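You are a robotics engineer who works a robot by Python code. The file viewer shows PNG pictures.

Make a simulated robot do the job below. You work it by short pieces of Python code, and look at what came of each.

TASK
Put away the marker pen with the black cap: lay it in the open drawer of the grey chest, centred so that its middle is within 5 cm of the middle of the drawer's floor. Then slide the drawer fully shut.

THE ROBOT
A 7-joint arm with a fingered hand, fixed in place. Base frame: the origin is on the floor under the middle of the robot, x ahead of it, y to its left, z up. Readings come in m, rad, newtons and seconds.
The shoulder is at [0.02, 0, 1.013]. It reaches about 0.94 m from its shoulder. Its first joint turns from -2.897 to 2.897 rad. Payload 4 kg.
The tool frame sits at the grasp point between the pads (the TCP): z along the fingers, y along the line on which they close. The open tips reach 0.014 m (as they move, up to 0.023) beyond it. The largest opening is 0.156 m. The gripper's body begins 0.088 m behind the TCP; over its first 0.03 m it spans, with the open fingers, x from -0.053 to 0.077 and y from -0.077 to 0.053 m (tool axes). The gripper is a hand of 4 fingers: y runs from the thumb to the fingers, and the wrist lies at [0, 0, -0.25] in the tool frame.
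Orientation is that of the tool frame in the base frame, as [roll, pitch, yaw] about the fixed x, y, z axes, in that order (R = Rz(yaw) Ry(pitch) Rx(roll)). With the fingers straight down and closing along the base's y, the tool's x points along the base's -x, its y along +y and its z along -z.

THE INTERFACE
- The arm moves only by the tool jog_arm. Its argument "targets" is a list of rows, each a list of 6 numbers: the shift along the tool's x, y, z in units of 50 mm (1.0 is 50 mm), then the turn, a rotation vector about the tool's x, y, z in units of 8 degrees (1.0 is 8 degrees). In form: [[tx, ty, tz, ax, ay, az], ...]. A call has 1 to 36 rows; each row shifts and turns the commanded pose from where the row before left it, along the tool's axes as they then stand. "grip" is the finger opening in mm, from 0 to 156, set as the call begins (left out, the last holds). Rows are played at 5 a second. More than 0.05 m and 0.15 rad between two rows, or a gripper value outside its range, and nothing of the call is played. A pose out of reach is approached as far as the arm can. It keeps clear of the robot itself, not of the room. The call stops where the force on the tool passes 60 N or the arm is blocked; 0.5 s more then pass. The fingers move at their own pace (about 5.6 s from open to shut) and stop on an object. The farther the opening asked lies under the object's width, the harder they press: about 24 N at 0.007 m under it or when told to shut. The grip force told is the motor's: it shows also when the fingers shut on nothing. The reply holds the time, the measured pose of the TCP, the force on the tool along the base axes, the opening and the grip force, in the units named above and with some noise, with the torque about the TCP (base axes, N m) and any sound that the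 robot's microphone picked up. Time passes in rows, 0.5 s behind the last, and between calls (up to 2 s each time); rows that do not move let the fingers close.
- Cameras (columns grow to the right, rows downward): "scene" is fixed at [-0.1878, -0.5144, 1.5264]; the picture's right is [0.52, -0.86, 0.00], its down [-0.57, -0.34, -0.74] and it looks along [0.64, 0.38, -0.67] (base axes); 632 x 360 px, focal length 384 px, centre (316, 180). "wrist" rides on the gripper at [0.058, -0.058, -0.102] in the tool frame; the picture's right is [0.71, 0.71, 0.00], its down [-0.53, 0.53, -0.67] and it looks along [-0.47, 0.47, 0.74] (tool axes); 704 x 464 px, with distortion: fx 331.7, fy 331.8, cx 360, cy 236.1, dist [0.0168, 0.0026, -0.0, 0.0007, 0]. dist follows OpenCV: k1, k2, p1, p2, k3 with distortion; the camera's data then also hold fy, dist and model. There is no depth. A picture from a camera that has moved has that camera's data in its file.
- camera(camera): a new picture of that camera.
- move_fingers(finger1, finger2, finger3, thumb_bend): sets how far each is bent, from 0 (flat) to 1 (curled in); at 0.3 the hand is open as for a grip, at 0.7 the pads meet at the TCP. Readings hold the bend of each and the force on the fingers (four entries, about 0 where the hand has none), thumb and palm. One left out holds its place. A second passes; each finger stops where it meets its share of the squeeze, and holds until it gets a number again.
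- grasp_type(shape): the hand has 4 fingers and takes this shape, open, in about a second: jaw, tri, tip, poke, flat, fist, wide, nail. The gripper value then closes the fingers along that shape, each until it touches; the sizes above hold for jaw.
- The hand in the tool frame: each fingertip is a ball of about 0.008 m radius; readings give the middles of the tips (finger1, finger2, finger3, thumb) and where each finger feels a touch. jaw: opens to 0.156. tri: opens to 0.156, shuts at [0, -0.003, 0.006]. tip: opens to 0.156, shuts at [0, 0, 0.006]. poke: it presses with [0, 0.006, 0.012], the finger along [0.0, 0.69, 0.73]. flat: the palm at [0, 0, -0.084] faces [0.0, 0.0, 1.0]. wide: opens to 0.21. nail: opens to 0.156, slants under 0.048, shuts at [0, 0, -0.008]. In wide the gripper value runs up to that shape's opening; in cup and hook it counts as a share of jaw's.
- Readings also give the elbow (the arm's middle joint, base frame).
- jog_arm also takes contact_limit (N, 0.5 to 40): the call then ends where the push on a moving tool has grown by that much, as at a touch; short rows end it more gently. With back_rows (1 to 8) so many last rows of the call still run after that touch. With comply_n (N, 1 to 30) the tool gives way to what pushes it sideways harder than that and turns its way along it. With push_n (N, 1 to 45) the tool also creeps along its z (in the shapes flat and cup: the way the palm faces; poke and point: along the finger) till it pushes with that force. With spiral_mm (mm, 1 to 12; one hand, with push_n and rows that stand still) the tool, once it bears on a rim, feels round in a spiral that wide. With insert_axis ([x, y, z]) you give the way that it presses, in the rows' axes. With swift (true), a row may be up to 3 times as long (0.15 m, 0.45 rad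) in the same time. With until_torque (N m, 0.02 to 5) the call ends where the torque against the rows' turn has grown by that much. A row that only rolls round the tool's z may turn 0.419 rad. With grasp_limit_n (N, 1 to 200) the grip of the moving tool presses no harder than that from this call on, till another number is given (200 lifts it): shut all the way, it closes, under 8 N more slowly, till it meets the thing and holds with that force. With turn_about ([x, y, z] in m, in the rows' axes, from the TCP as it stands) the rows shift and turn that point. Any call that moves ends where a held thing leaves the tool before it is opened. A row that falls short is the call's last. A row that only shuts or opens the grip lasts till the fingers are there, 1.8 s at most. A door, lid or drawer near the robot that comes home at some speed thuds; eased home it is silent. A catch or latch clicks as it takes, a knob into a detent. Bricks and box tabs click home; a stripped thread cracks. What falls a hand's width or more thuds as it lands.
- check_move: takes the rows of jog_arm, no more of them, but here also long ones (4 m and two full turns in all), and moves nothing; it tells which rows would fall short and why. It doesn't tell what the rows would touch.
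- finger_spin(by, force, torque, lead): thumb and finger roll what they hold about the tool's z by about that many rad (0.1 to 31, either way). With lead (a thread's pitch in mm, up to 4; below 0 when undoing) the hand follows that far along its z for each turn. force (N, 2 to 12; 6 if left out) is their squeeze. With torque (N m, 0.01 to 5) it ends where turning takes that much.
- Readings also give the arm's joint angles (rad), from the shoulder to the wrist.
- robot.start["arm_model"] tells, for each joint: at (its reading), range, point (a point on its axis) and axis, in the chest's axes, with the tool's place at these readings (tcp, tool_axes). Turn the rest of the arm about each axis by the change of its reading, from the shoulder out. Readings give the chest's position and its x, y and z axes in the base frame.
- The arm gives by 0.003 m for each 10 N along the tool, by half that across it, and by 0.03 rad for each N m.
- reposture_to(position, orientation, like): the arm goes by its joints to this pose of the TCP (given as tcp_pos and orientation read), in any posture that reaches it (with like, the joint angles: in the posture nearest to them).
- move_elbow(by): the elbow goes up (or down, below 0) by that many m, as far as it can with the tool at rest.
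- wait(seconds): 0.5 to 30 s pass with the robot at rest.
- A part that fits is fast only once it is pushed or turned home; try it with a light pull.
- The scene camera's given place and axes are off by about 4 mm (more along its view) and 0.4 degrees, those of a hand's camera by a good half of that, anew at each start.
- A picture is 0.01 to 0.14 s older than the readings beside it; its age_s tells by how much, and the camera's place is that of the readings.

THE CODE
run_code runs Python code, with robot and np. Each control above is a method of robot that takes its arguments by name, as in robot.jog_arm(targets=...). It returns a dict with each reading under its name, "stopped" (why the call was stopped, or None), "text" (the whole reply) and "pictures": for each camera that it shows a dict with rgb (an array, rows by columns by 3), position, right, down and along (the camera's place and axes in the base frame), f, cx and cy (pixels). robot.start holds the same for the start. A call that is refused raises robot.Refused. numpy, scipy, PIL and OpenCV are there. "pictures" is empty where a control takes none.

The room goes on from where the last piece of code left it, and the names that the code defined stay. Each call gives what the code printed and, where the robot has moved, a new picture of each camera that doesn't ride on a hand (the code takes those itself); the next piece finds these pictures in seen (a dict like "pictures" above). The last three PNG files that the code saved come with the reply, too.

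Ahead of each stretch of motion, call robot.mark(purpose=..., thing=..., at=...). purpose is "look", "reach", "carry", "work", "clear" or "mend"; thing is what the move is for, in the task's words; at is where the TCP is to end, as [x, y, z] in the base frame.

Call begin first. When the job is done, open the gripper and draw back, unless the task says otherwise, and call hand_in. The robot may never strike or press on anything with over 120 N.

Request:
begin()

```text
The code runs in /workdir/runs/start0.
t: 0.0
tcp_pos: [0.3598, 0.3226, 1.138]
orientation: [-3.141, 0.002, -3.141]
contact_force: [1.4, 0.3, 0.7]
torque: [-0.02, 0.01, -0.03]
grip_width: 0.1557
grip_force: 0.1
shape: jaw
bend: [0.3, 0.3, 0.3, 0.3]
finger forces: [0.1, 0.0, 0.1, 0.1, 0.0, 0.1]
fingertips: [[0.0851, -0.0001, 0.0061], [0.0002, 0.086, 0.0061], [-0.0862, 0.0003, 0.006], [-0.0004, -0.0866, 0.0058]]
joint angles: [1.464, -0.733, 1.466, 1.267, -2.372, -1.862, 1.806]
elbow: [0.035, 0.2183, 1.2577]
chest position: [-0.0003, 0.0003, 1.0134]
chest axes: [[1.0, 0.0, 0.0], [0.0, 1.0, 0.0], [0.0, 0.0, 1.0]]
at 0 s; pictures: scene
```

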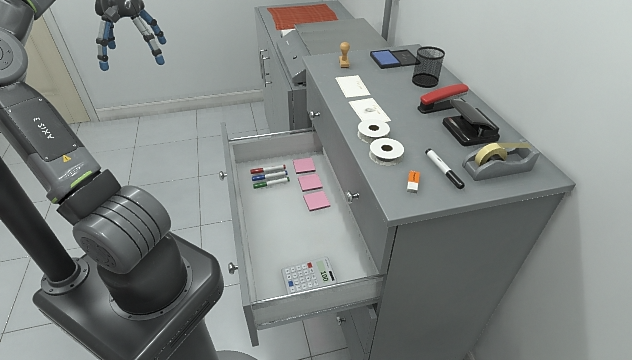

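```python
from PIL import Image
import cv2, json
print(robot.start.keys())
print(robot.start['arm_model'])
s=robot.camera(camera='scene'); w=robot.camera(camera='wrist')
S=s['pictures']['scene']; W=w['pictures']['wrist']
print({k:v for k,v in S.items() if k!='rgb'});print({k:v for k,v in W.items() if k!='rgb'})
Image.fromarray(S['rgb']).resize((1896,1080),Image.LANCZOS).save('s.png')
Image.fromarray(W['rgb']).save('w.png')
```

```text
dict_keys(['stopped', 'text', 't', 'tcp_pos', 'orientation', 'contact_force', 'torque', 'grip_width', 'grip_force', 'shape', 'bend', 'finger forces', 'fingertips', 'joint angles', 'elbow', 'chest position', 'chest axes', 'pictures', 'arm_model'])
{'at': [1.46416, -0.73339, 1.46538, 1.26781, -2.37243, -1.86244, 1.80729], 'range': [[-2.86234, 2.86234], [-1.46608, 2.05949], [-2.56563, 2.56563], [0.03491, 2.56563], [-2.86234, 2.86234], [-2.00713, 0.95993], [-3.00197, 3.00197]], 'point': [[0.02, 0.0, -0.1647], [0.02, 0.0, 0.0], [0.013, 0.065, 0.0726], [0.0339, 0.2178, 0.2446], [0.1288, 0.2675, 0.3039], [0.3593, 0.3234, 0.3755], [0.3594, 0.3234, 0.3055]], 'axis': [[0.0, 0.0, -1.0], [0.9943, 0.1065, 0.0], [-0.0713, 0.6656, 0.7429], [0.026, 0.7457, -0.6657], [0.9304, 0.2255, 0.289], [0.2356, -0.9718, -0.0001], [0.0014, 0.0005, -1.0]], 'slides': [False, False, False, False, False, False, False], 'tcp': [0.3596, 0.3235, 0.1251], 'tool_axes': [[-1.0, -0.0014, -0.0014], [-0.0014, 1.0, 0.0005], [0.0014, 0.0005, -1.0]]}
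{'position': array([-0.1878, -0.5144,  1.5264]), 'right': array([ 0.5152, -0.8571,  0.    ]), 'down': array([-0.5733, -0.3446, -0.7434]), 'along': array([ 0.6372,  0.383 , -0.6688]), 'f': 384.3, 'cx': 316.0, 'cy': 180.0, 'age_s': 0.092}
{'position': array([0.301 , 0.2653, 1.2402]), 'right': array([-0.7079,  0.7063, -0.002 ]), 'down': array([0.5234, 0.5265, 0.6699]), 'along': array([ 0.4743,  0.4732, -0.7424]), 'f': 331.7, 'cx': 360.0, 'cy': 236.1, 'fy': 331.8, 'dist': array([ 0.0168,  0.0026, -0.    ,  0.0007,  0.    ]), 'model': 'radial', 'age_s': 0.096}
at 0 s; pictures: s.png, w.png
```

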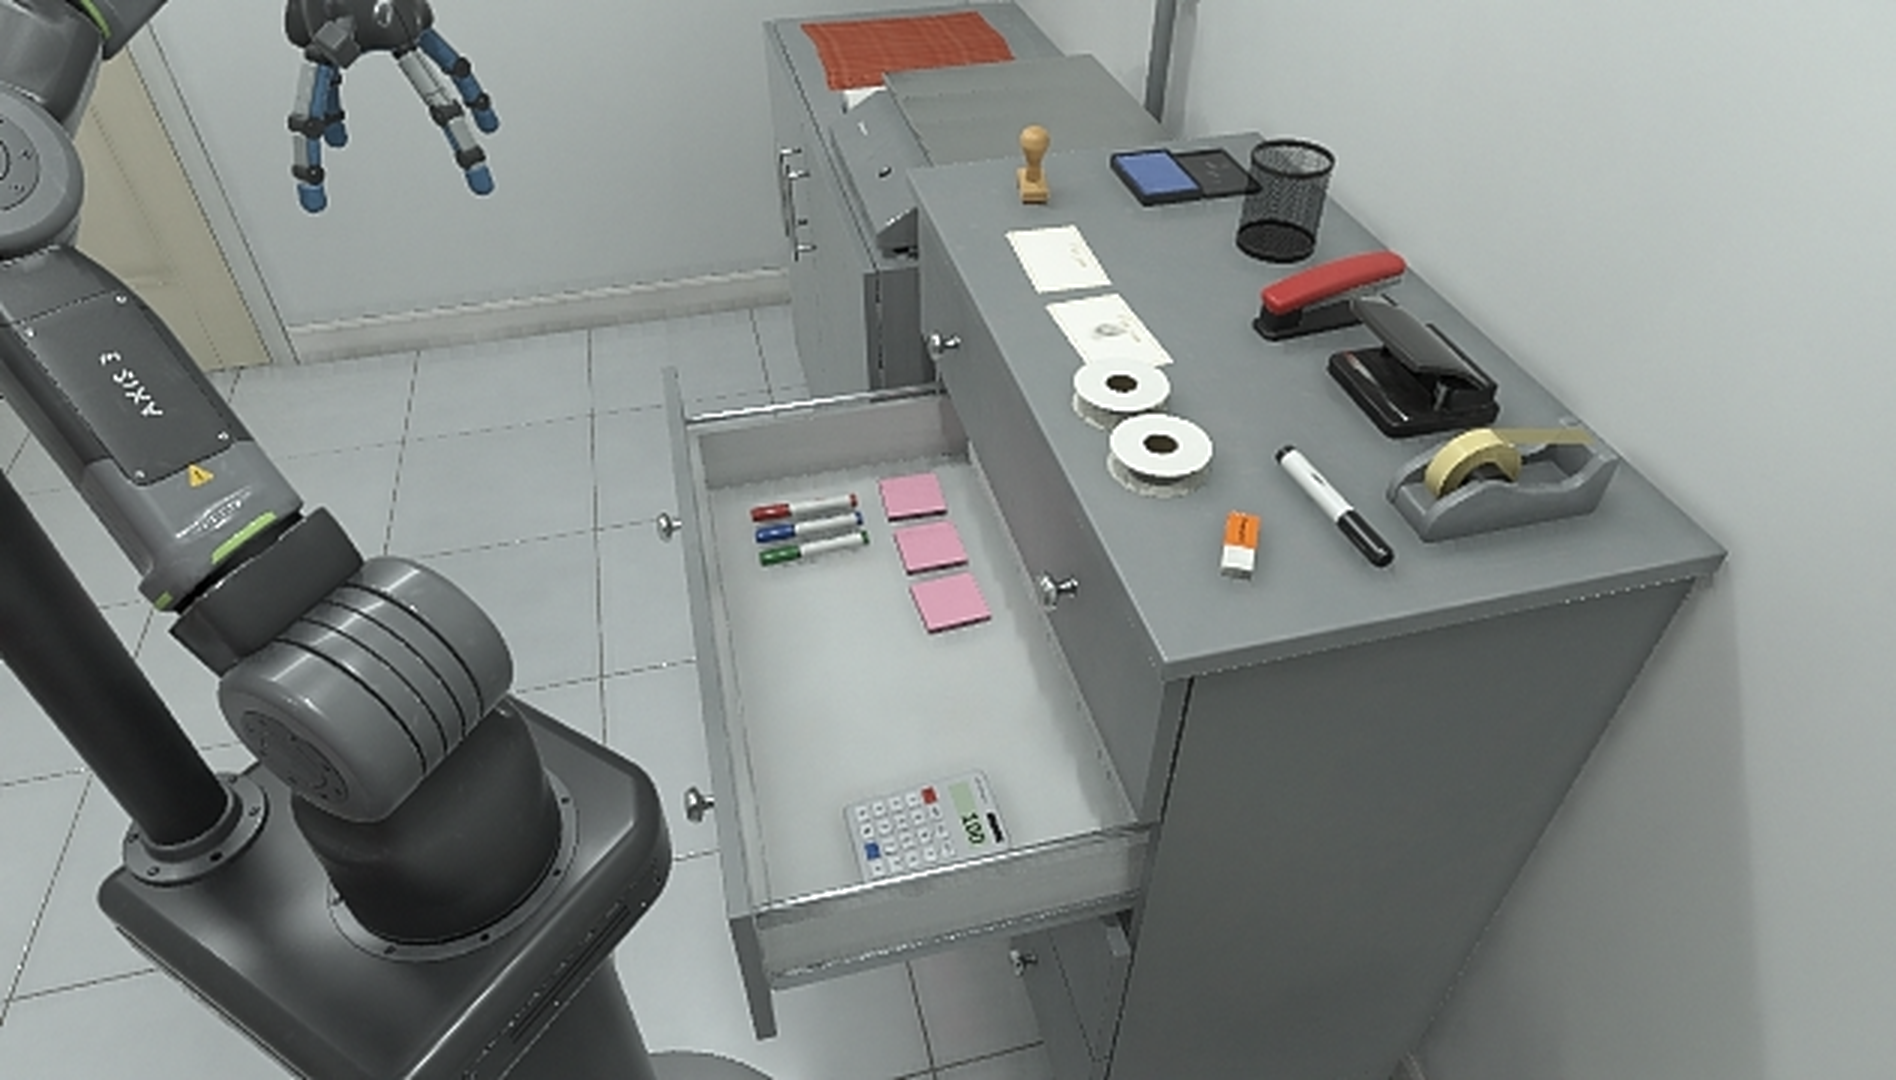

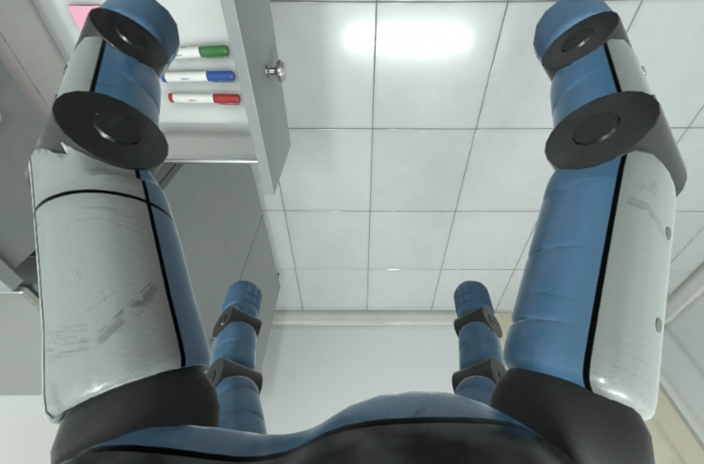

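```python
from scipy.spatial.transform import Rotation as Rot
def ray(C,u,v):
    if 'dist' in C:
        K=np.array([[C['f'],0,C['cx']],[0,C['fy'],C['cy']],[0,0,1]])
        x,y=cv2.undistortPoints(np.array([[[u,v]]],float),K,np.array(C['dist']))[0,0]
    else:
        x,y=(u-C['cx'])/C['f'],(v-C['cy'])/C['f']
    d=np.array(C['along'])+x*np.array(C['right'])+y*np.array(C['down'])
    return np.array(C['position']),d/np.linalg.norm(d)
def onz(C,u,v,z):
    p,d=ray(C,u,v); return p+d*(z-p[2])/d[2]
def tri(*obs):
    A=np.zeros((3,3));b=np.zeros(3);rs=[ray(*o) for o in obs]
    for p,d in rs:
        M=np.eye(3)-np.outer(d,d);A+=M;b+=M@p
    X=np.linalg.solve(A,b)
    return X,[round(float(np.linalg.norm(np.cross(X-p,d))),4) for p,d in rs]
def proj(C,X):
    q=np.array(X)-np.array(C['position']);z=q@C['along'];x=q@C['right']/z;y=q@C['down']/z
    if 'dist' in C:
        k1,k2,p1,p2,k3=C['dist'];r=x*x+y*y;g=1+k1*r+k2*r*r
        x,y=x*g+2*p1*x*y+p2*(r+2*x*x),y*g+p1*(r+2*y*y)+2*p2*x*y
    return np.array([C['cx']+C['f']*x,C['cy']+C.get('fy',C['f'])*y])
def crop(C,x0,y0,x1,y1,k,name,step=10):
    im=cv2.resize(C['rgb'][y0:y1,x0:x1],None,fx=k,fy=k,interpolation=cv2.INTER_CUBIC).copy()
    for x in range((x0//step+1)*step,x1,step):
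        X=int((x-x0+.5)*k);cv2.line(im,(X,0),(X,8),(255,0,0),1);cv2.putText(im,str(x),(X-12,20),0,.4,(255,0,0),1)
    for y in range((y0//step+1)*step,y1,step):
        Y=int((y-y0+.5)*k);cv2.line(im,(0,Y),(8,Y),(255,0,0),1);cv2.putText(im,str(y),(10,Y+4),0,.4,(255,0,0),1)
    Image.fromarray(im).save(name)
np.set_printoptions(precision=4,suppress=True)
S0,W0=S,W
def s3(u,v): return (S0,u/3-.5+1/6,v/3-.5+1/6)
for n,a,b in [('knob',(667,525),(280,71)),('red',(752,514),(240,99)),('blue',(755,535),(235,76)),('green',(760,557),(229,51)),('redend',(858,500),(168,98)),('corner',(668,368),(272,194))]:
    print(n,tri(s3(*a),(W0,*b)))
crop(S0,205,110,345,220,9,'a.png');crop(W0,140,0,320,220,5,'b.png');crop(S0,390,125,500,210,12,'c.png')
```

```text
knob (array([0.5144, 0.2903, 0.639 ]), [0.0024, 0.0024])
red (array([0.6331, 0.2675, 0.5788]), [0.0021, 0.0021])
blue (array([0.6026, 0.2387, 0.5797]), [0.002, 0.002])
green (array([0.5742, 0.2093, 0.5787]), [0.0016, 0.0016])
redend (array([0.7285, 0.1694, 0.5783]), [0.0043, 0.0043])
corner (array([0.6626, 0.3994, 0.7356]), [0.0017, 0.0017])
at 0 s; pictures: a.png, b.png, c.png
```

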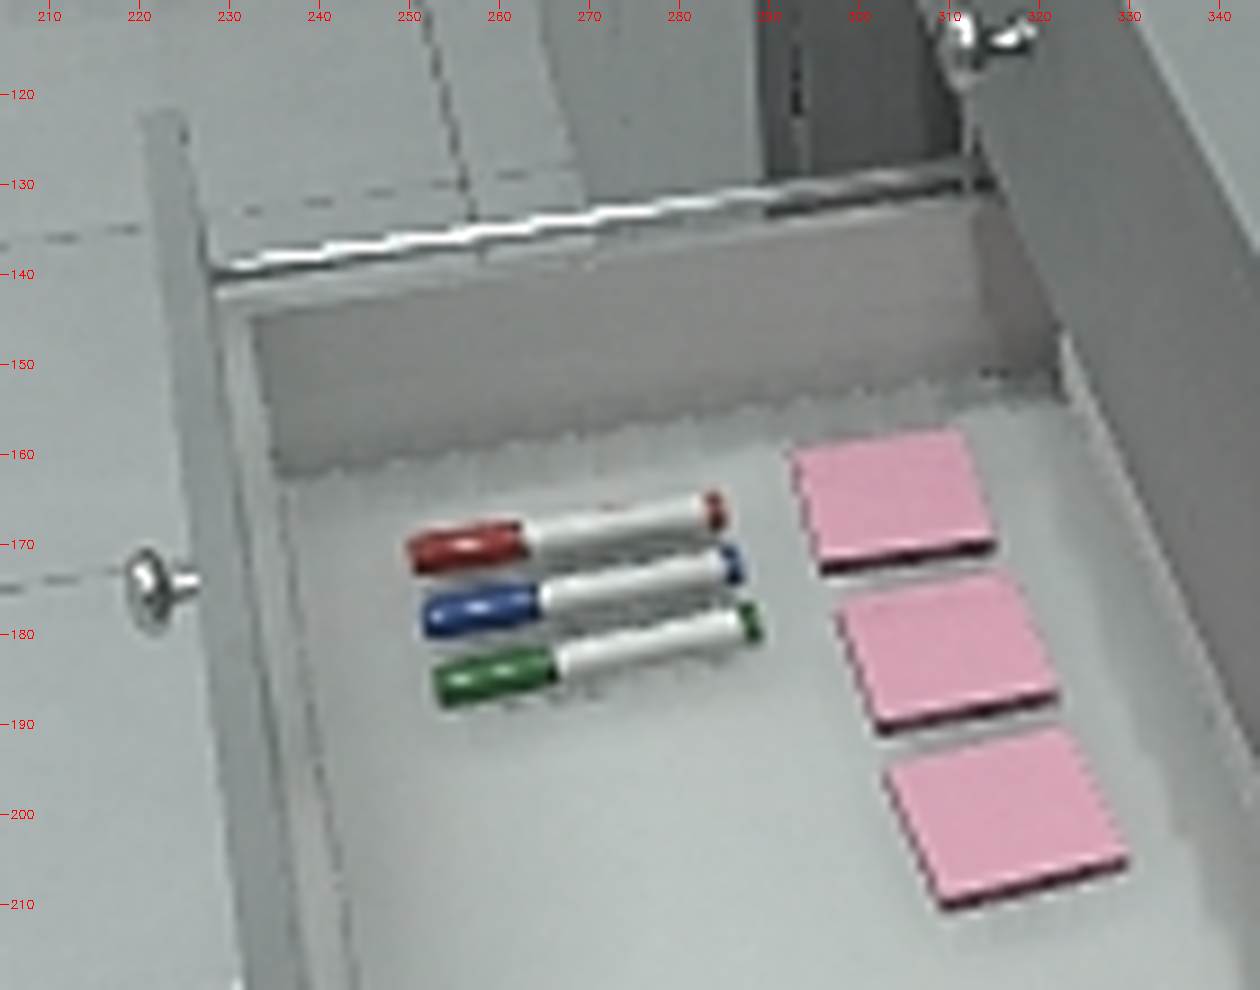

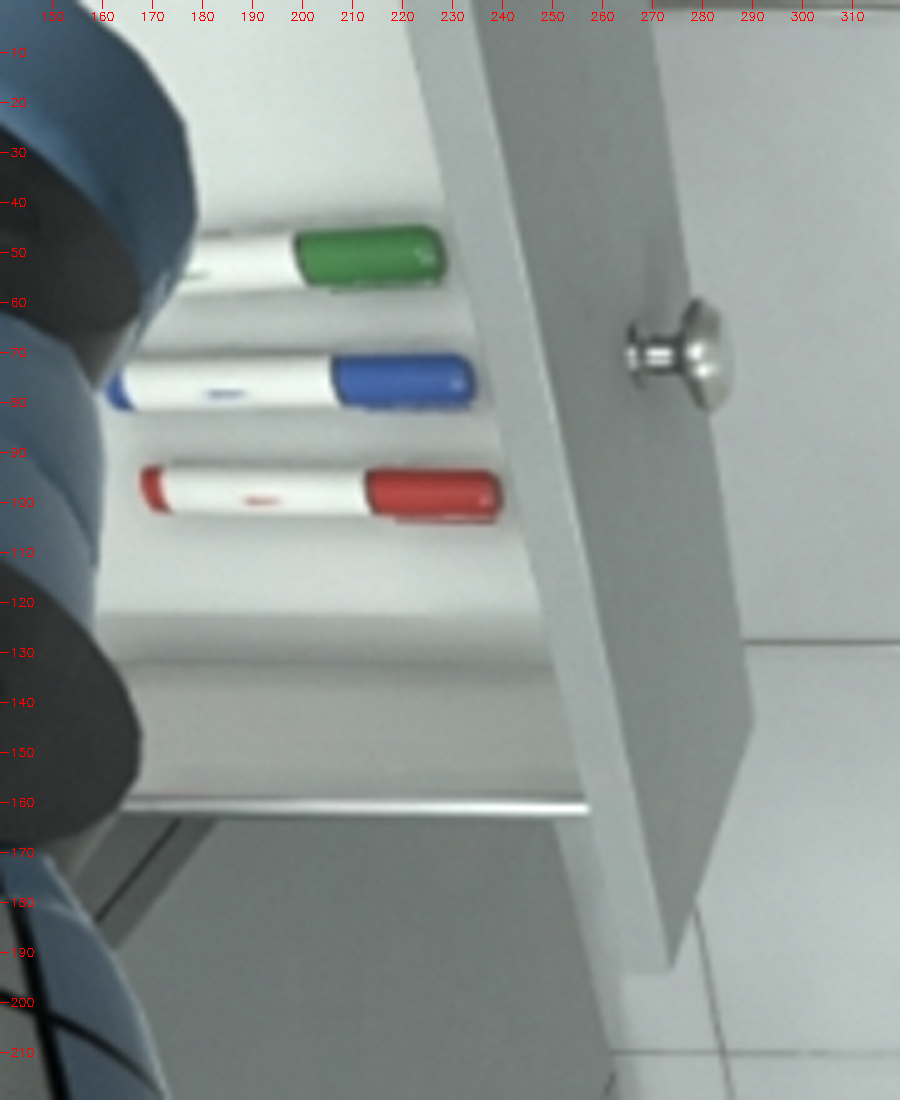

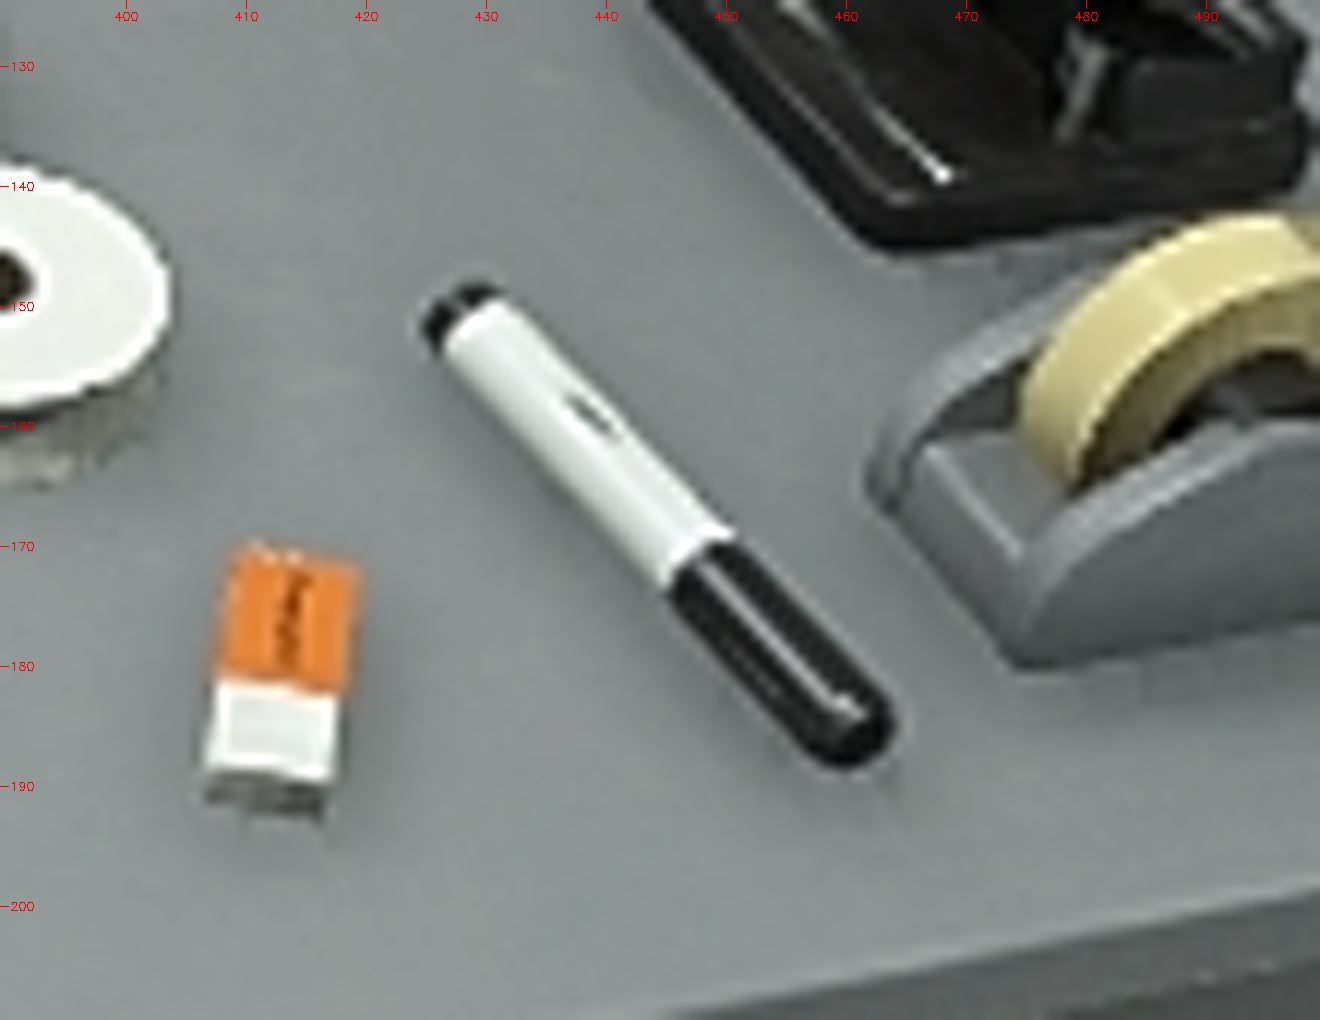

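```python
for n,p,z in [('front top far outer',(663,368),.735),('front top far inner',(677,367),.735),('front top near outer',(727,919),.735),('front top near inner',(752,914),.735),
 ('floor far front',(707,488),.57),('floor far back',(943,455),.57),('knob far',(667,525),.639),('knob near',(697,803),.639),('rail near chest',(1155,823),.68),('rail near front',(752,914),.68)]:
    print(n,onz(*s3(*p),z))
for z in (.92,.94,.96,.98):
    print(z,[onz(*s3(*p),z) for p in [(907,172),(1167,664),(1727,552),(1258,132)]])
    a,b=onz(S0,427,150,z+.009),onz(S0,461,186,z+.009);print('  pen',a,b,np.linalg.norm(a-b))
crop(S0,215,200,415,360,7,'a.png')
```

```text
front top far outer [0.6578 0.4049 0.735 ]
front top far inner [0.6684 0.3916 0.735 ]
front top near outer [ 0.1158 -0.1371  0.735 ]
front top near inner [ 0.1287 -0.1506  0.735 ]
floor far front [0.6492 0.3578 0.57  ]
floor far back [0.8683 0.1299 0.57  ]
knob far [0.5118 0.2907 0.639 ]
knob near [0.2299 0.0068 0.639 ]
rail near chest [ 0.3983 -0.3696  0.68  ]
rail near front [ 0.1507 -0.1254  0.68  ]
0.92 [array([0.9408, 0.2238, 0.92  ]), array([ 0.3581, -0.3651,  0.92  ]), array([ 0.6909, -0.6926,  0.92  ]), array([ 1.2773, -0.1019,  0.92  ])]
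  pen [ 0.6248 -0.3556  0.929 ] [ 0.5345 -0.4668  0.929 ] 0.14322588324460583
0.94 [array([0.9036, 0.1995, 0.94  ]), array([ 0.3401, -0.37  ,  0.94  ]), array([ 0.6619, -0.6868,  0.94  ]), array([ 1.229 , -0.1155,  0.94  ])]
  pen [ 0.5976 -0.3609  0.949 ] [ 0.5103 -0.4684  0.949 ] 0.1384309089143545
0.96 [array([0.8664, 0.1751, 0.96  ]), array([ 0.3221, -0.375 ,  0.96  ]), array([ 0.6329, -0.6809,  0.96  ]), array([ 1.1806, -0.1291,  0.96  ])]
  pen [ 0.5704 -0.3662  0.969 ] [ 0.4861 -0.47    0.969 ] 0.13363593458410328
0.98 [array([0.8292, 0.1508, 0.98  ]), array([ 0.3041, -0.3799,  0.98  ]), array([ 0.604, -0.675,  0.98 ]), array([ 1.1323, -0.1427,  0.98  ])]
  pen [ 0.5432 -0.3716  0.989 ] [ 0.4619 -0.4716  0.989 ] 0.128840960253852
at 0 s; pictures: a.png
```

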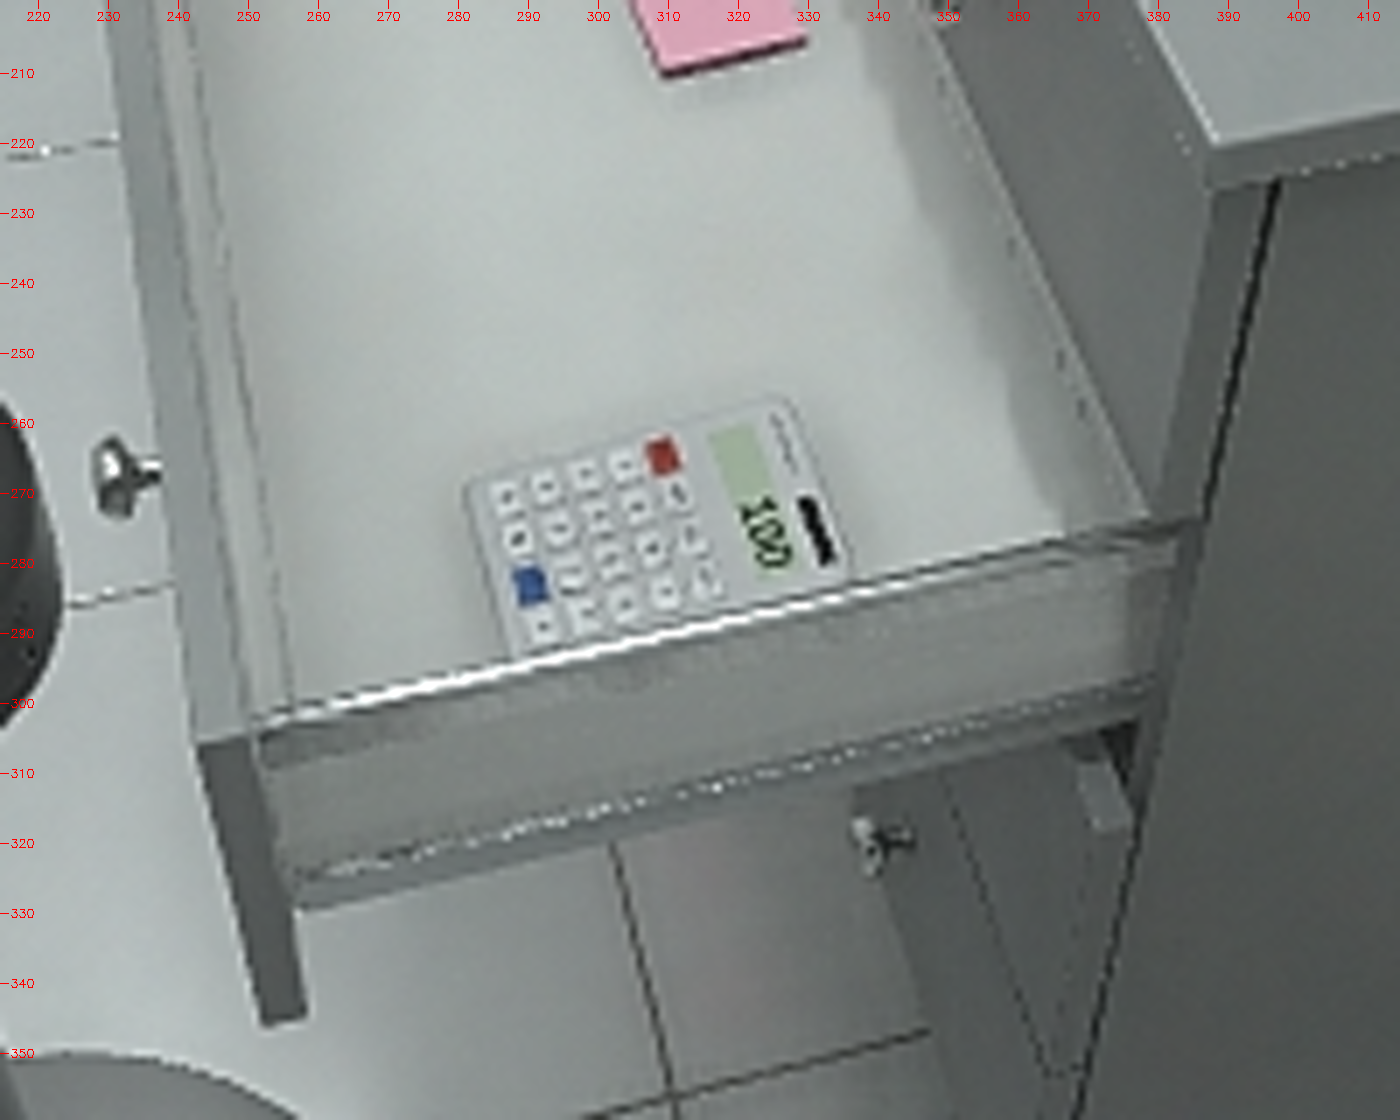

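```python
A_=np.array([1,1,0])/2**.5;N_=np.array([1,-1,0])/2**.5;Z_=np.array([0,0,1.])
def P(a,n,z): return a*A_+n*N_+z*Z_
def AN(p): return np.array([np.dot(p,A_),np.dot(p,N_),p[2]])
def plan(C,z,a0,a1,n0,n1,name,k=1500):
    aa=np.arange(a1,a0,-1/k);nn=np.arange(n0,n1,1/k)
    Nn,Aa=np.meshgrid(nn,aa);X=Aa[...,None]*A_+Nn[...,None]*N_+z*Z_
    uv=proj(C,X.reshape(-1,3)).reshape(2,*Nn.shape).astype(np.float32)
    im=cv2.remap(C['rgb'],uv[0],uv[1],cv2.INTER_CUBIC).copy()
    for a in np.arange(np.ceil(a0*20)/20,a1,.05):
        for n in np.arange(np.ceil(n0*20)/20,n1,.05):
            cv2.circle(im,(int((n-n0)*k),int((a1-a)*k)),2,(255,0,0),-1)
            cv2.putText(im,'%.2f'%n,(int((n-n0)*k)-14,12),0,.4,(255,0,0),1)
        cv2.putText(im,'%.2f'%a,(2,int((a1-a)*k)+4),0,.4,(255,0,0),1)
    Image.fromarray(im).save(name)
plan(S0,.948,-.08,.45,.45,1.0,'a.png');plan(S0,.57,-.05,.85,.12,.7,'b.png',1200)
AM=robot.start['arm_model'];CH=np.array([0,0,1.0132])
def fk(q,all=False):
    T=np.eye(4);pts=[]
    for i in range(7):
        p=np.array(AM['point'][i]);ax=np.array(AM['axis'][i]);ax=ax/np.linalg.norm(ax)
        pts.append(T[:3,:3]@p+T[:3,3]+CH)
        R=Rot.from_rotvec(ax*(q[i]-AM['at'][i])).as_matrix();M=np.eye(4);M[:3,:3]=R;M[:3,3]=p-R@p;T=T@M
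    pos=T[:3,:3]@np.array(AM['tcp'])+T[:3,3]+CH;R=T[:3,:3]@np.array(AM['tool_axes']).T
    return (pos,R,pts) if all else (pos,R)
def pose(r): return np.array(r['tcp_pos']),Rot.from_euler('xyz',r['orientation']).as_matrix()
R0=np.diag([-1.,1,-1])
def Rz(d): return Rot.from_euler('z',d,degrees=True).as_matrix()
def rows_of(p,R,poses):
    out=[]
    for q,Q in poses:
        out.append(list(R.T@(q-p)/.05)+list(np.degrees(Rot.from_matrix(R.T@Q).as_rotvec())/8));p,R=q,Q
    return [[float(x) for x in r] for r in out]
def line(p,R,q,Q,n):
    rv=Rot.from_matrix(Q@R.T).as_rotvec()
    return [(p+(q-p)*t,Rot.from_rotvec(rv*t).as_matrix()@R) for t in np.arange(1,n+1)/n]
p,R=pose(robot.start)
pen=np.array([.5437,-.416,.957])
for y1,y2 in ((51,45),(-129,-135)):
    ps=line(p,R,pen+[0,0,.1],Rz(y1)@R0,10)+[(pen,Rz(y1)@R0),(pen+[0,0,.1],Rz(y1)@R0)]
    ps+=line(*ps[-1],P(.368,.37,1.03),Rz(y2)@R0,5);ps+=line(*ps[-1],P(.368,.39,.585),Rz(y2)@R0,5)
    print(y1,robot.check_move(targets=rows_of(p,R,ps)))
```

```text
51 {'stopped': None, 'text': 'would fall short: row 8, 9, 10, 11, 12, 13, 14 (row 8: joint 1 at its end (1 is at the shoulder); short by 0.035 m and 0.035 rad; another posture of the arm reaches the last pose)\nfingertips at the last pose, as now bent (base frame): [[0.475, -0.075, 0.579], [0.475, 0.047, 0.579], [0.596, 0.047, 0.579], [0.596, -0.074, 0.579]]', 'would fall short': 'row 8, 9, 10, 11, 12, 13, 14 (row 8: joint 1 at its end (1 is at the shoulder); short by 0.035 m and 0.035 rad; another posture of the arm reaches the last pose)', 'fingertips at the last pose, as now bent (base frame)': [[0.475, -0.075, 0.579], [0.475, 0.047, 0.579], [0.596, 0.047, 0.579], [0.596, -0.074, 0.579]], 'pictures': {}}
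-129 {'stopped': None, 'text': 'would fall short: row 8, 9, 10, 11, 12, 13, 14, 17, 18, 19, 20, 21, 22 (row 8: joint 1 at its end (1 is at the shoulder); short by 0.035 m and 0.105 rad; another posture of the arm reaches the last pose)\nfingertips at the last pose, as now bent (base frame): [[0.597, 0.047, 0.579], [0.597, -0.075, 0.579], [0.475, -0.075, 0.579], [0.475, 0.047, 0.579]]', 'would fall short': 'row 8, 9, 10, 11, 12, 13, 14, 17, 18, 19, 20, 21, 22 (row 8: joint 1 at its end (1 is at the shoulder); short by 0.035 m and 0.105 rad; another posture of the arm reaches the last pose)', 'fingertips at the last pose, as now bent (base frame)': [[0.597, 0.047, 0.579], [0.597, -0.075, 0.579], [0.475, -0.075, 0.579], [0.475, 0.047, 0.579]], 'pictures': {}}
at 0 s; pictures: scene, a.png, b.png
```

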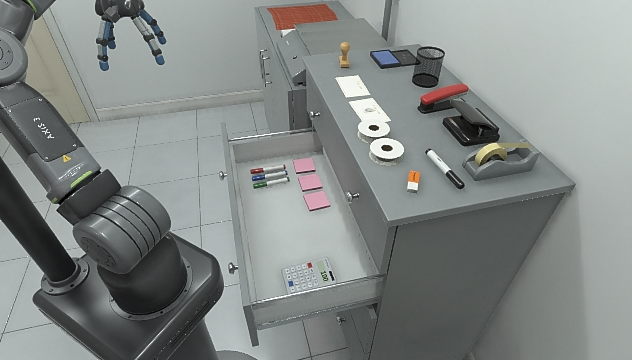

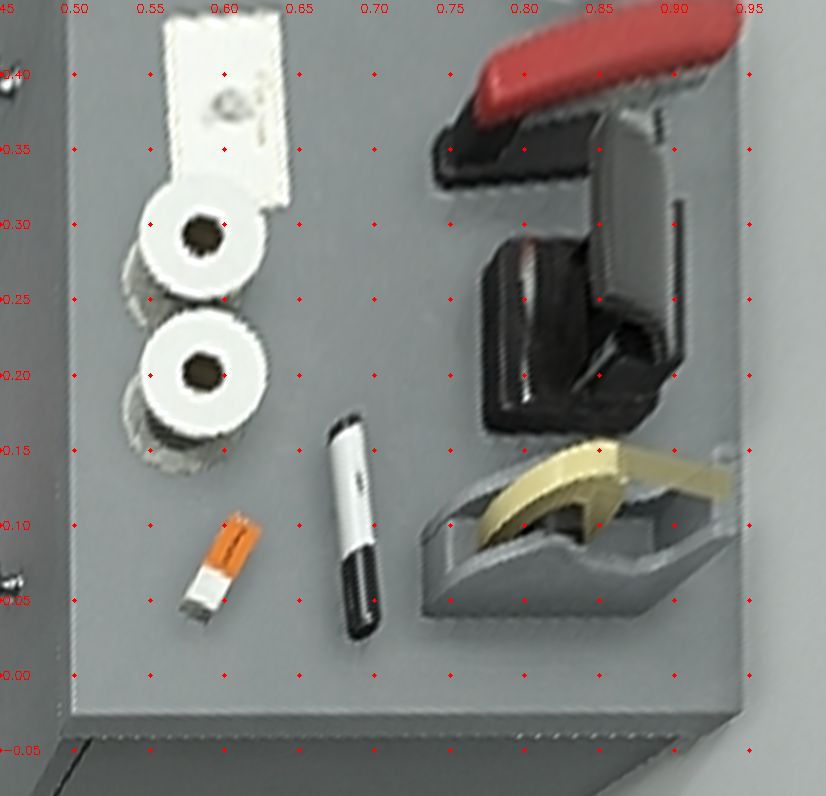

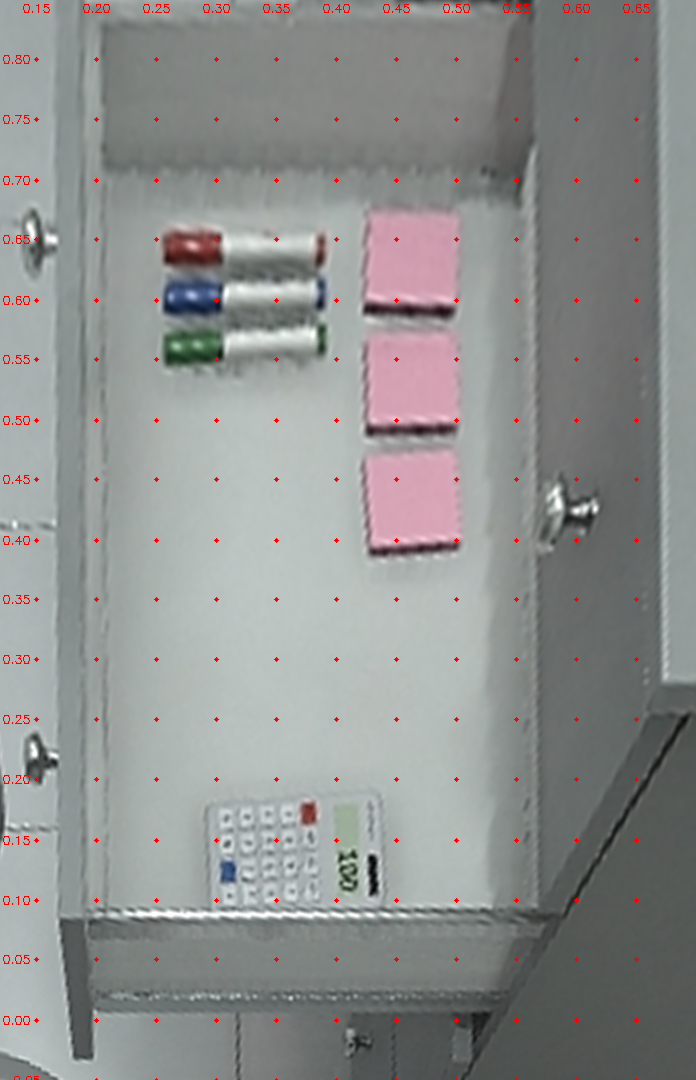

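```python
from scipy.optimize import least_squares
lo,hi=np.array(AM['range']).T
def ik(p,R,q0,w=.003,ref=None):
    ref=q0 if ref is None else ref
    def f(q):
        pp,RR=fk(q);return np.r_[pp-p,.3*Rot.from_matrix(RR@R.T).as_rotvec(),w*(q-ref)]
    s=least_squares(f,np.clip(q0,lo+.021,hi-.021),bounds=(lo+.02,hi-.02));return s.x,np.linalg.norm(s.fun[:6])
q0=np.array(robot.start['joint angles'])
for q4 in (.035,.1,.2,.3,.4,.5,.6,.8):
    q=q0.copy();q[3]=q4;pts=fk(q,True)[2];print(q4,np.linalg.norm(pts[5]-pts[1]))
def Rt(yaw,tilt): return Rz(yaw)@R0@Rot.from_euler('x',tilt,degrees=True).as_matrix()
print(AN(Rt(51,8)[:,2]))
for tilt in (4,6,8,10):
    for off in (P(0,0,.005),P(0,-.01,.04),P(0,-.04,.11)):
        q,e=ik(pen+off,Rt(51,tilt),np.array([.5,.9,-.5,.6,-2.5,-1.5,0]));pts=fk(q,True)[2]
        print(tilt,AN(off),q,round(e,4),round(np.linalg.norm(pts[5]-pts[1]),3),pts[3])
```

```text
0.035 0.6912768616968773
0.1 0.6929433056749055
0.2 0.6940820381791976
0.3 0.6934912641518388
0.4 0.6911724738943353
0.5 0.6871315172996055
0.6 0.6813785907366405
0.8 0.664799199525
[ 0.0145  0.1384 -0.9903]
4 [0.    0.    0.005] [ 0.4897  0.9996 -0.5802  0.6065 -2.6529 -1.5448 -0.1268] 0.0 0.681 [ 0.2671 -0.1548  1.163 ]
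4 [-0.   -0.01  0.04] [ 0.4905  0.9585 -0.5865  0.5808 -2.6602 -1.6082 -0.1195] 0.0 0.683 [ 0.2611 -0.1522  1.175 ]
4 [-0.   -0.04  0.11] [ 0.4731  0.8486 -0.6002  0.5776 -2.6845 -1.7189 -0.1121] 0.0 0.683 [ 0.246  -0.1394  1.2054]
6 [0.    0.    0.005] [ 0.456   0.9445 -0.5831  0.7177 -2.6638 -1.464  -0.1466] 0.0 0.672 [ 0.2642 -0.1427  1.1789]
6 [-0.   -0.01  0.04] [ 0.4541  0.9007 -0.5905  0.6966 -2.6745 -1.5259 -0.1391] 0.0 0.674 [ 0.2576 -0.1391  1.1912]
6 [-0.   -0.04  0.11] [ 0.4343  0.7906 -0.6055  0.6903 -2.7049 -1.6381 -0.1284] 0.0 0.675 [ 0.2406 -0.1257  1.2205]
8 [0.    0.    0.005] [ 0.4283  0.8983 -0.5858  0.8095 -2.6713 -1.3909 -0.1621] 0.0 0.664 [ 0.2608 -0.1326  1.1918]
8 [-0.   -0.01  0.04] [ 0.4243  0.8527 -0.594   0.7906 -2.685  -1.4521 -0.1537] 0.0 0.666 [ 0.2535 -0.1284  1.2042]
8 [-0.   -0.04  0.11] [ 0.4022  0.7416 -0.6096  0.7825 -2.7211 -1.5655 -0.1395] 0.0 0.667 [ 0.2348 -0.1146  1.2327]
10 [0.    0.    0.005] [ 0.4041  0.8575 -0.5882  0.8896 -2.6768 -1.3223 -0.1752] 0.0001 0.655 [ 0.257  -0.1239  1.2028]
10 [-0.   -0.01  0.04] [ 0.3985  0.8105 -0.597   0.8722 -2.6933 -1.3831 -0.1656] 0.0001 0.657 [ 0.249  -0.1191  1.2153]
10 [-0.   -0.04  0.11] [ 0.3742  0.6979 -0.6128  0.8627 -2.7353 -1.4974 -0.1476] 0.0001 0.658 [ 0.2287 -0.105   1.2431]
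at 0 s; pictures: none, as the robot has not moved
```

```python
hov=pen+P(0,-.04,.11);Rg=Rt(51,5)
qh,e=ik(hov,Rg,np.array([.45,.85,-.7,.6,-2.5,-1.6,0]));print(qh,e,hov)
for t in np.linspace(0,1,11):
    pp,RR,pts=fk(q0+(qh-q0)*t,True);d=(hov-p)/np.linalg.norm(hov-p)
    print(round(t,1),AN(pp),AN(RR[:,2]),'off line %.3f'%np.linalg.norm(np.cross(pp-p,d)),pts[3])
q=qh
for nm,pp,RR in [('pen',pen,Rg),('over',P(.355,.37,1.03),Rt(45,5)),('mid',P(.355,.37,.8),Rt(45,5)),('place',P(.355,.38,.585),Rt(45,5)),('up',P(.36,.3,.80),Rt(45,15)),('front',P(.368,.12,.80),Rt(45,40)),('p0',P(.368,.16,.68),Rt(45,50)),('p1',P(.368,.33,.68),Rt(45,55)),('p2',P(.368,.5,.68),Rt(45,60))]:
    q,e=ik(pp,RR,q);print(nm,q,round(e,4),fk(q,True)[2][3],fk(q,True)[2][5])
```

```text
[ 0.4158  0.8392 -0.7262  0.6375 -2.599  -1.6917 -0.1485] 1.0766887973277626e-05 [ 0.5154 -0.3877  1.067 ]
0.0 [0.4833 0.0252 1.1385] [ 0.0023  0.0004 -1.    ] off line 0.000 [0.0339 0.2177 1.2579]
0.1 [0.4549 0.0641 1.2449] [ 0.2339  0.0228 -0.972 ] off line 0.111 [0.0193 0.171  1.2929]
0.2 [0.4075 0.1232 1.3276] [ 0.4203  0.037  -0.9066] off line 0.201 [0.0146 0.119  1.3186]
0.3 [0.3504 0.1998 1.3785] [ 0.5519  0.0546 -0.8321] off line 0.261 [0.0203 0.0651 1.3345]
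0.4 [0.2922 0.2871 1.3941] [ 0.6275  0.0801 -0.7745] off line 0.287 [0.0364 0.013  1.3403]
0.5 [0.2391 0.3762 1.3759] [ 0.6499  0.1095 -0.7521] off line 0.279 [ 0.0615 -0.0341  1.3366]
0.6 [0.194  0.4582 1.33  ] [ 0.6218  0.1338 -0.7717] off line 0.242 [ 0.094  -0.0734  1.324 ]
0.7 [0.1573 0.5267 1.2656] [ 0.5435  0.1434 -0.8271] off line 0.185 [ 0.1313 -0.1032  1.3038]
0.8 [0.128  0.5785 1.1937] [ 0.4138  0.1341 -0.9004] off line 0.119 [ 0.1712 -0.1222  1.2771]
0.9 [0.1053 0.6146 1.1248] [ 0.2333  0.1105 -0.9661] off line 0.055 [ 0.211  -0.1304  1.2455]
1.0 [0.0903 0.6386 1.067 ] [ 0.0091  0.0867 -0.9962] off line 0.000 [ 0.2487 -0.1281  1.21  ]
pen [ 0.4329  0.9899 -0.6937  0.6838 -2.5628 -1.5041 -0.1684] 0.0 [ 0.2714 -0.1425  1.1679] [ 0.5268 -0.4022  1.2065]
over [-0.8233  0.395  -1.0472  1.5459 -2.8423 -1.3262  0.5455] 0.0002 [0.1406 0.0826 1.3066] [0.4975 0.0048 1.2795]
mid [-0.6597  0.6724 -0.8101  1.8388 -2.5684 -0.8188  0.3713] 0.0 [0.2128 0.1153 1.252 ] [0.4973 0.0049 1.0495]
place [-0.3808  1.1085 -0.4681  1.6828 -2.3242 -0.4813  0.2076] 0.0 [0.3107 0.0982 1.1287] [ 0.5044 -0.0022  0.8345]
up [-1.0951  0.6245 -1.0161  2.0924 -2.5924 -0.6029  0.5576] 0.0001 [0.1427 0.1689 1.2659] [0.421  0.0883 1.0418]
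front [-2.091   1.0721 -1.3067  2.2761 -2.5951 -0.6614  1.2619] 0.0001 [-0.0933  0.2701  1.1604] [0.2314 0.2892 0.9918]
p0 [-1.9466  1.4371 -1.0038  2.1469 -2.4515 -0.4811  1.4269] 0.0 [-0.0702  0.3143  1.0368] [0.2378 0.2828 0.841 ]
p1 [-1.476   1.4712 -0.9794  2.0746 -2.5302 -0.1374  1.2608] 0.0 [0.0817 0.3218 1.0249] [0.3486 0.172  0.8236]
p2 [-1.0158  1.5695 -1.0246  1.79   -2.6257  0.0222  1.173 ] 0.0 [0.2187 0.26   0.9942] [0.4605 0.0601 0.8052]
at 0 s; pictures: none, as the robot has not moved
```

```python
robot.mark(purpose='reach',thing='marker pen with the black cap',at=[float(x) for x in pen])
r=robot.grasp_type(shape='nail');print(r['text'])
try:
    r=robot.reposture_to(position=hov.tolist(),orientation=Rot.from_matrix(Rg).as_euler('xyz').tolist(),like=qh.tolist());print(r['text'])
except robot.Refused as e: print('refused',e)
w=robot.camera(camera='wrist');W1=w['pictures']['wrist'];r1=r
Image.fromarray(W1['rgb']).resize((1408,928),Image.LANCZOS).save('w.png')
```

```text
t: 0.9
tcp_pos: [0.3598, 0.3226, 1.138]
orientation: [-3.141, 0.002, -3.141]
contact_force: [-0.1, 0.3, 0.0]
torque: [0.03, 0.0, 0.01]
grip_width: 0.1558
grip_force: 0.2
shape: nail
bend: [0.07, 0.3, 0.07, 0.22]
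finger forces: [0.0, 0.1, 0.0, 0.0, 0.1, 0.1]
fingertips: [[0.1119, 0.0003, -0.0094], [0.0002, 0.086, 0.0061], [-0.1124, 0.0002, -0.0094], [-0.0004, -0.0866, 0.0058]]
joint angles: [1.464, -0.733, 1.466, 1.267, -2.372, -1.862, 1.806]
elbow: [0.035, 0.2183, 1.2577]
chest position: [-0.0003, 0.0003, 1.0134]
chest axes: [[1.0, 0.0, 0.0], [0.0, 1.0, 0.0], [0.0, 0.0, 1.0]]
t: 6.8
tcp_pos: [0.5163, -0.3875, 1.0674]
orientation: [-3.053, 0.005, -2.252]
contact_force: [-0.1, -0.5, 0.6]
torque: [-0.03, 0.0, -0.03]
grip_width: 0.1559
grip_force: 0.0
shape: nail
bend: [0.06, 0.3, 0.06, 0.3]
finger forces: [0.0, 0.0, 0.0, 0.0, 0.0, 0.1]
fingertips: [[0.1119, 0.0003, -0.0094], [0.0002, 0.086, 0.0061], [-0.1124, 0.0002, -0.0094], [-0.0004, -0.0866, 0.0058]]
joint angles: [0.415, 0.841, -0.735, 0.637, -2.588, -1.693, -0.152]
elbow: [0.2495, -0.1268, 1.2105]
chest position: [-0.0003, 0.0003, 1.0134]
chest axes: [[1.0, 0.0, 0.0], [0.0, 1.0, 0.0], [0.0, 0.0, 1.0]]
at 7 s; pictures: scene, w.png
```

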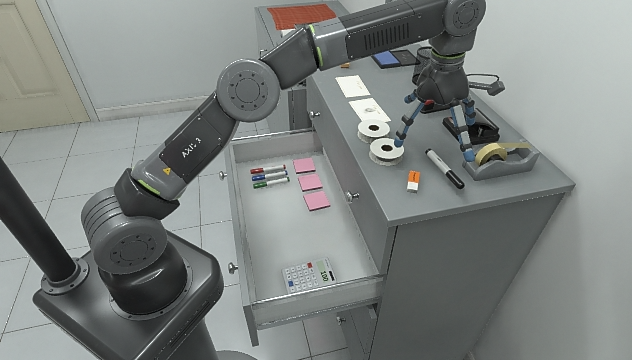

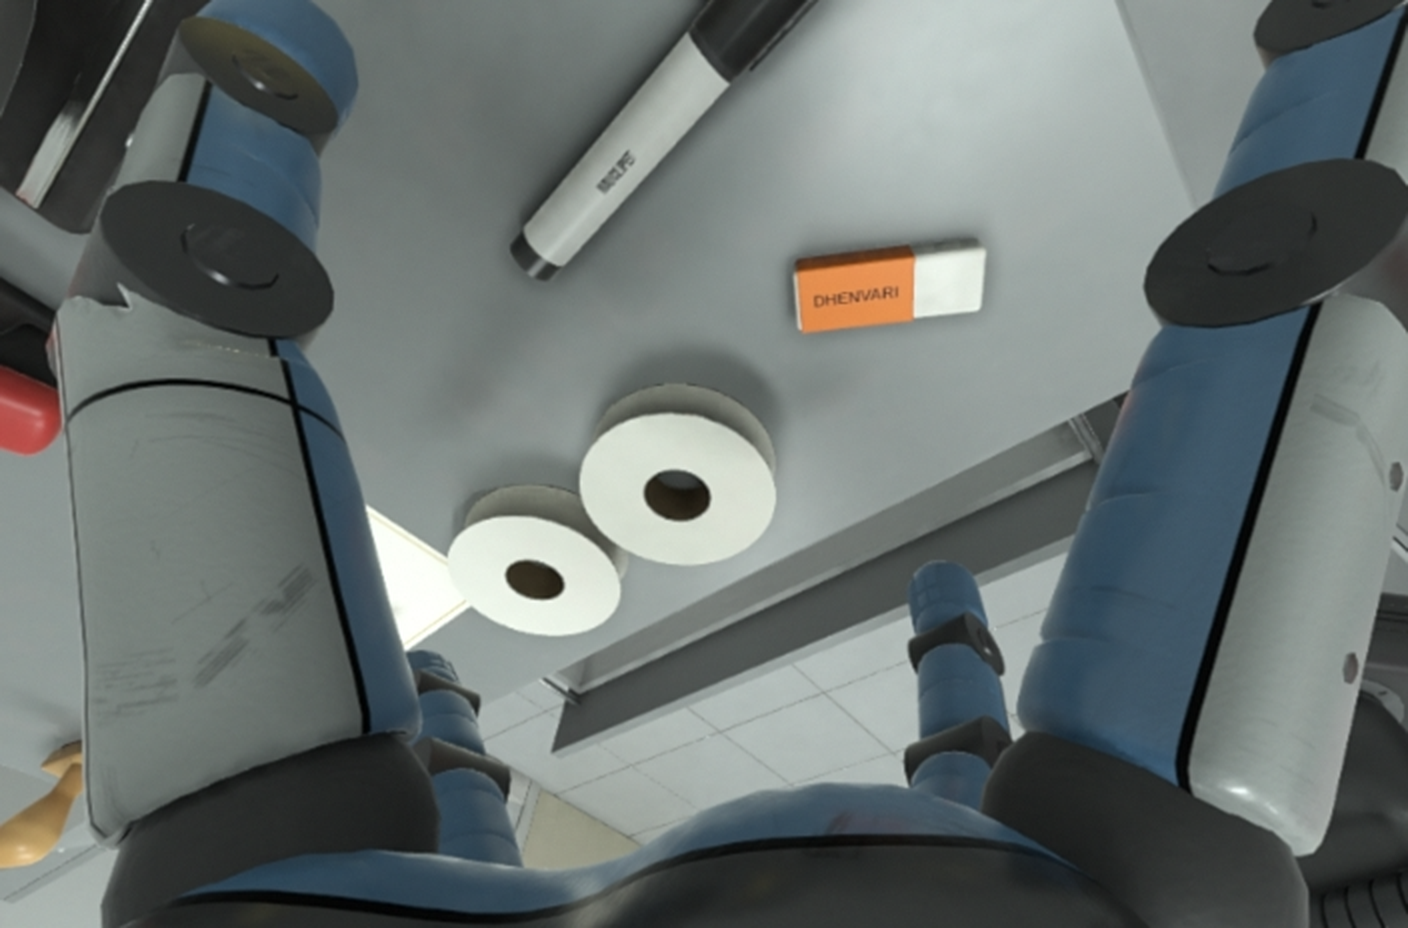

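```python
S1=seen['scene']
def w2(C,u,v): return (C,u/2-.25,v/2-.25)
for n,a,b in [('pen tail band',(428.8,152),(546,243)),('cap edge',(448,171.5),(712,56)),('roll1',(386.3,147.4),(677,495)),('roll2',(373.6,127.3),(535,579)),('eraser mid',(412.7,181.7),(914,288)),('eraser c',(419.5,171.5),(797,269)),('eraser c2',(409,170),(803,332))]:
    X,e=tri((S0,*a),w2(W1,*b));print(n,X,AN(X),e)
for z in (.95,.955,.96):
    a,b=onz(*w2(W1,531,260),z),onz(*w2(W1,712,56),z);print(z,AN(a),AN(b),np.linalg.norm(a-b),np.degrees(np.arctan2(*(a-b)[[1,0]])), np.linalg.norm(onz(*w2(W1,690,33),z)-onz(*w2(W1,731,82),z)))
print([AN(onz(*w2(W1,*u),.948)) for u in [(543,678),(1125,393),(1115,3),(1190,200)]])
p1,R1=pose(r1)
for t in r1['fingertips']: print(proj(S1,p1+R1@t),proj(W1,p1+R1@t))
print(proj(S1,W1['position']))
crop(S1,380,30,520,200,7,'a.png')
```

```text
pen tail band [ 0.5828 -0.3734  0.9536] [0.148  0.6761 0.9536] [0.0049, 0.0049]
cap edge [ 0.5307 -0.4348  0.9591] [0.0678 0.6827 0.9591] [0.004, 0.004]
roll1 [ 0.5305 -0.2811  0.966 ] [0.1763 0.5739 0.966 ] [0.003, 0.003]
roll2 [ 0.5945 -0.2177  0.9648] [0.2665 0.5743 0.9648] [0.0023, 0.0023]
eraser mid [ 0.4574 -0.3775  0.9577] [0.0565 0.5903 0.9577] [0.0033, 0.0033]
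eraser c [ 0.4972 -0.3789  0.9582] [0.0837 0.6195 0.9582] [0.0036, 0.0036]
eraser c2 [ 0.491  -0.3562  0.957 ] [0.0953 0.599  0.957 ] [0.0035, 0.0035]
0.95 [0.154 0.678 0.95 ] [0.0662 0.6852 0.95  ] 0.08810724649817765 49.66530967063909 0.016570951664558967
0.955 [0.1514 0.6784 0.955 ] [0.0656 0.6854 0.955 ] 0.08613351785798555 49.66530967063904 0.016199738589636074
0.96 [0.1488 0.6787 0.96  ] [0.0649 0.6856 0.96  ] 0.08415978921779338 49.66530967063905 0.01582852551471318
[array([0.3435, 0.5055, 0.948 ]), array([0.0132, 0.5042, 0.948 ]), array([-0.025 ,  0.6266,  0.948 ]), array([-0.0254,  0.5623,  0.948 ])]
[471.4272 157.5486] [742.604  -46.2124]
[400.4719 142.8775] [474.2849 303.141 ]
[410.188   99.2941] [209.6089 349.1752]
[472.1921 120.566 ] [139.5696  40.7772]
[490.9437  93.4468]
at 7 s; pictures: a.png
```

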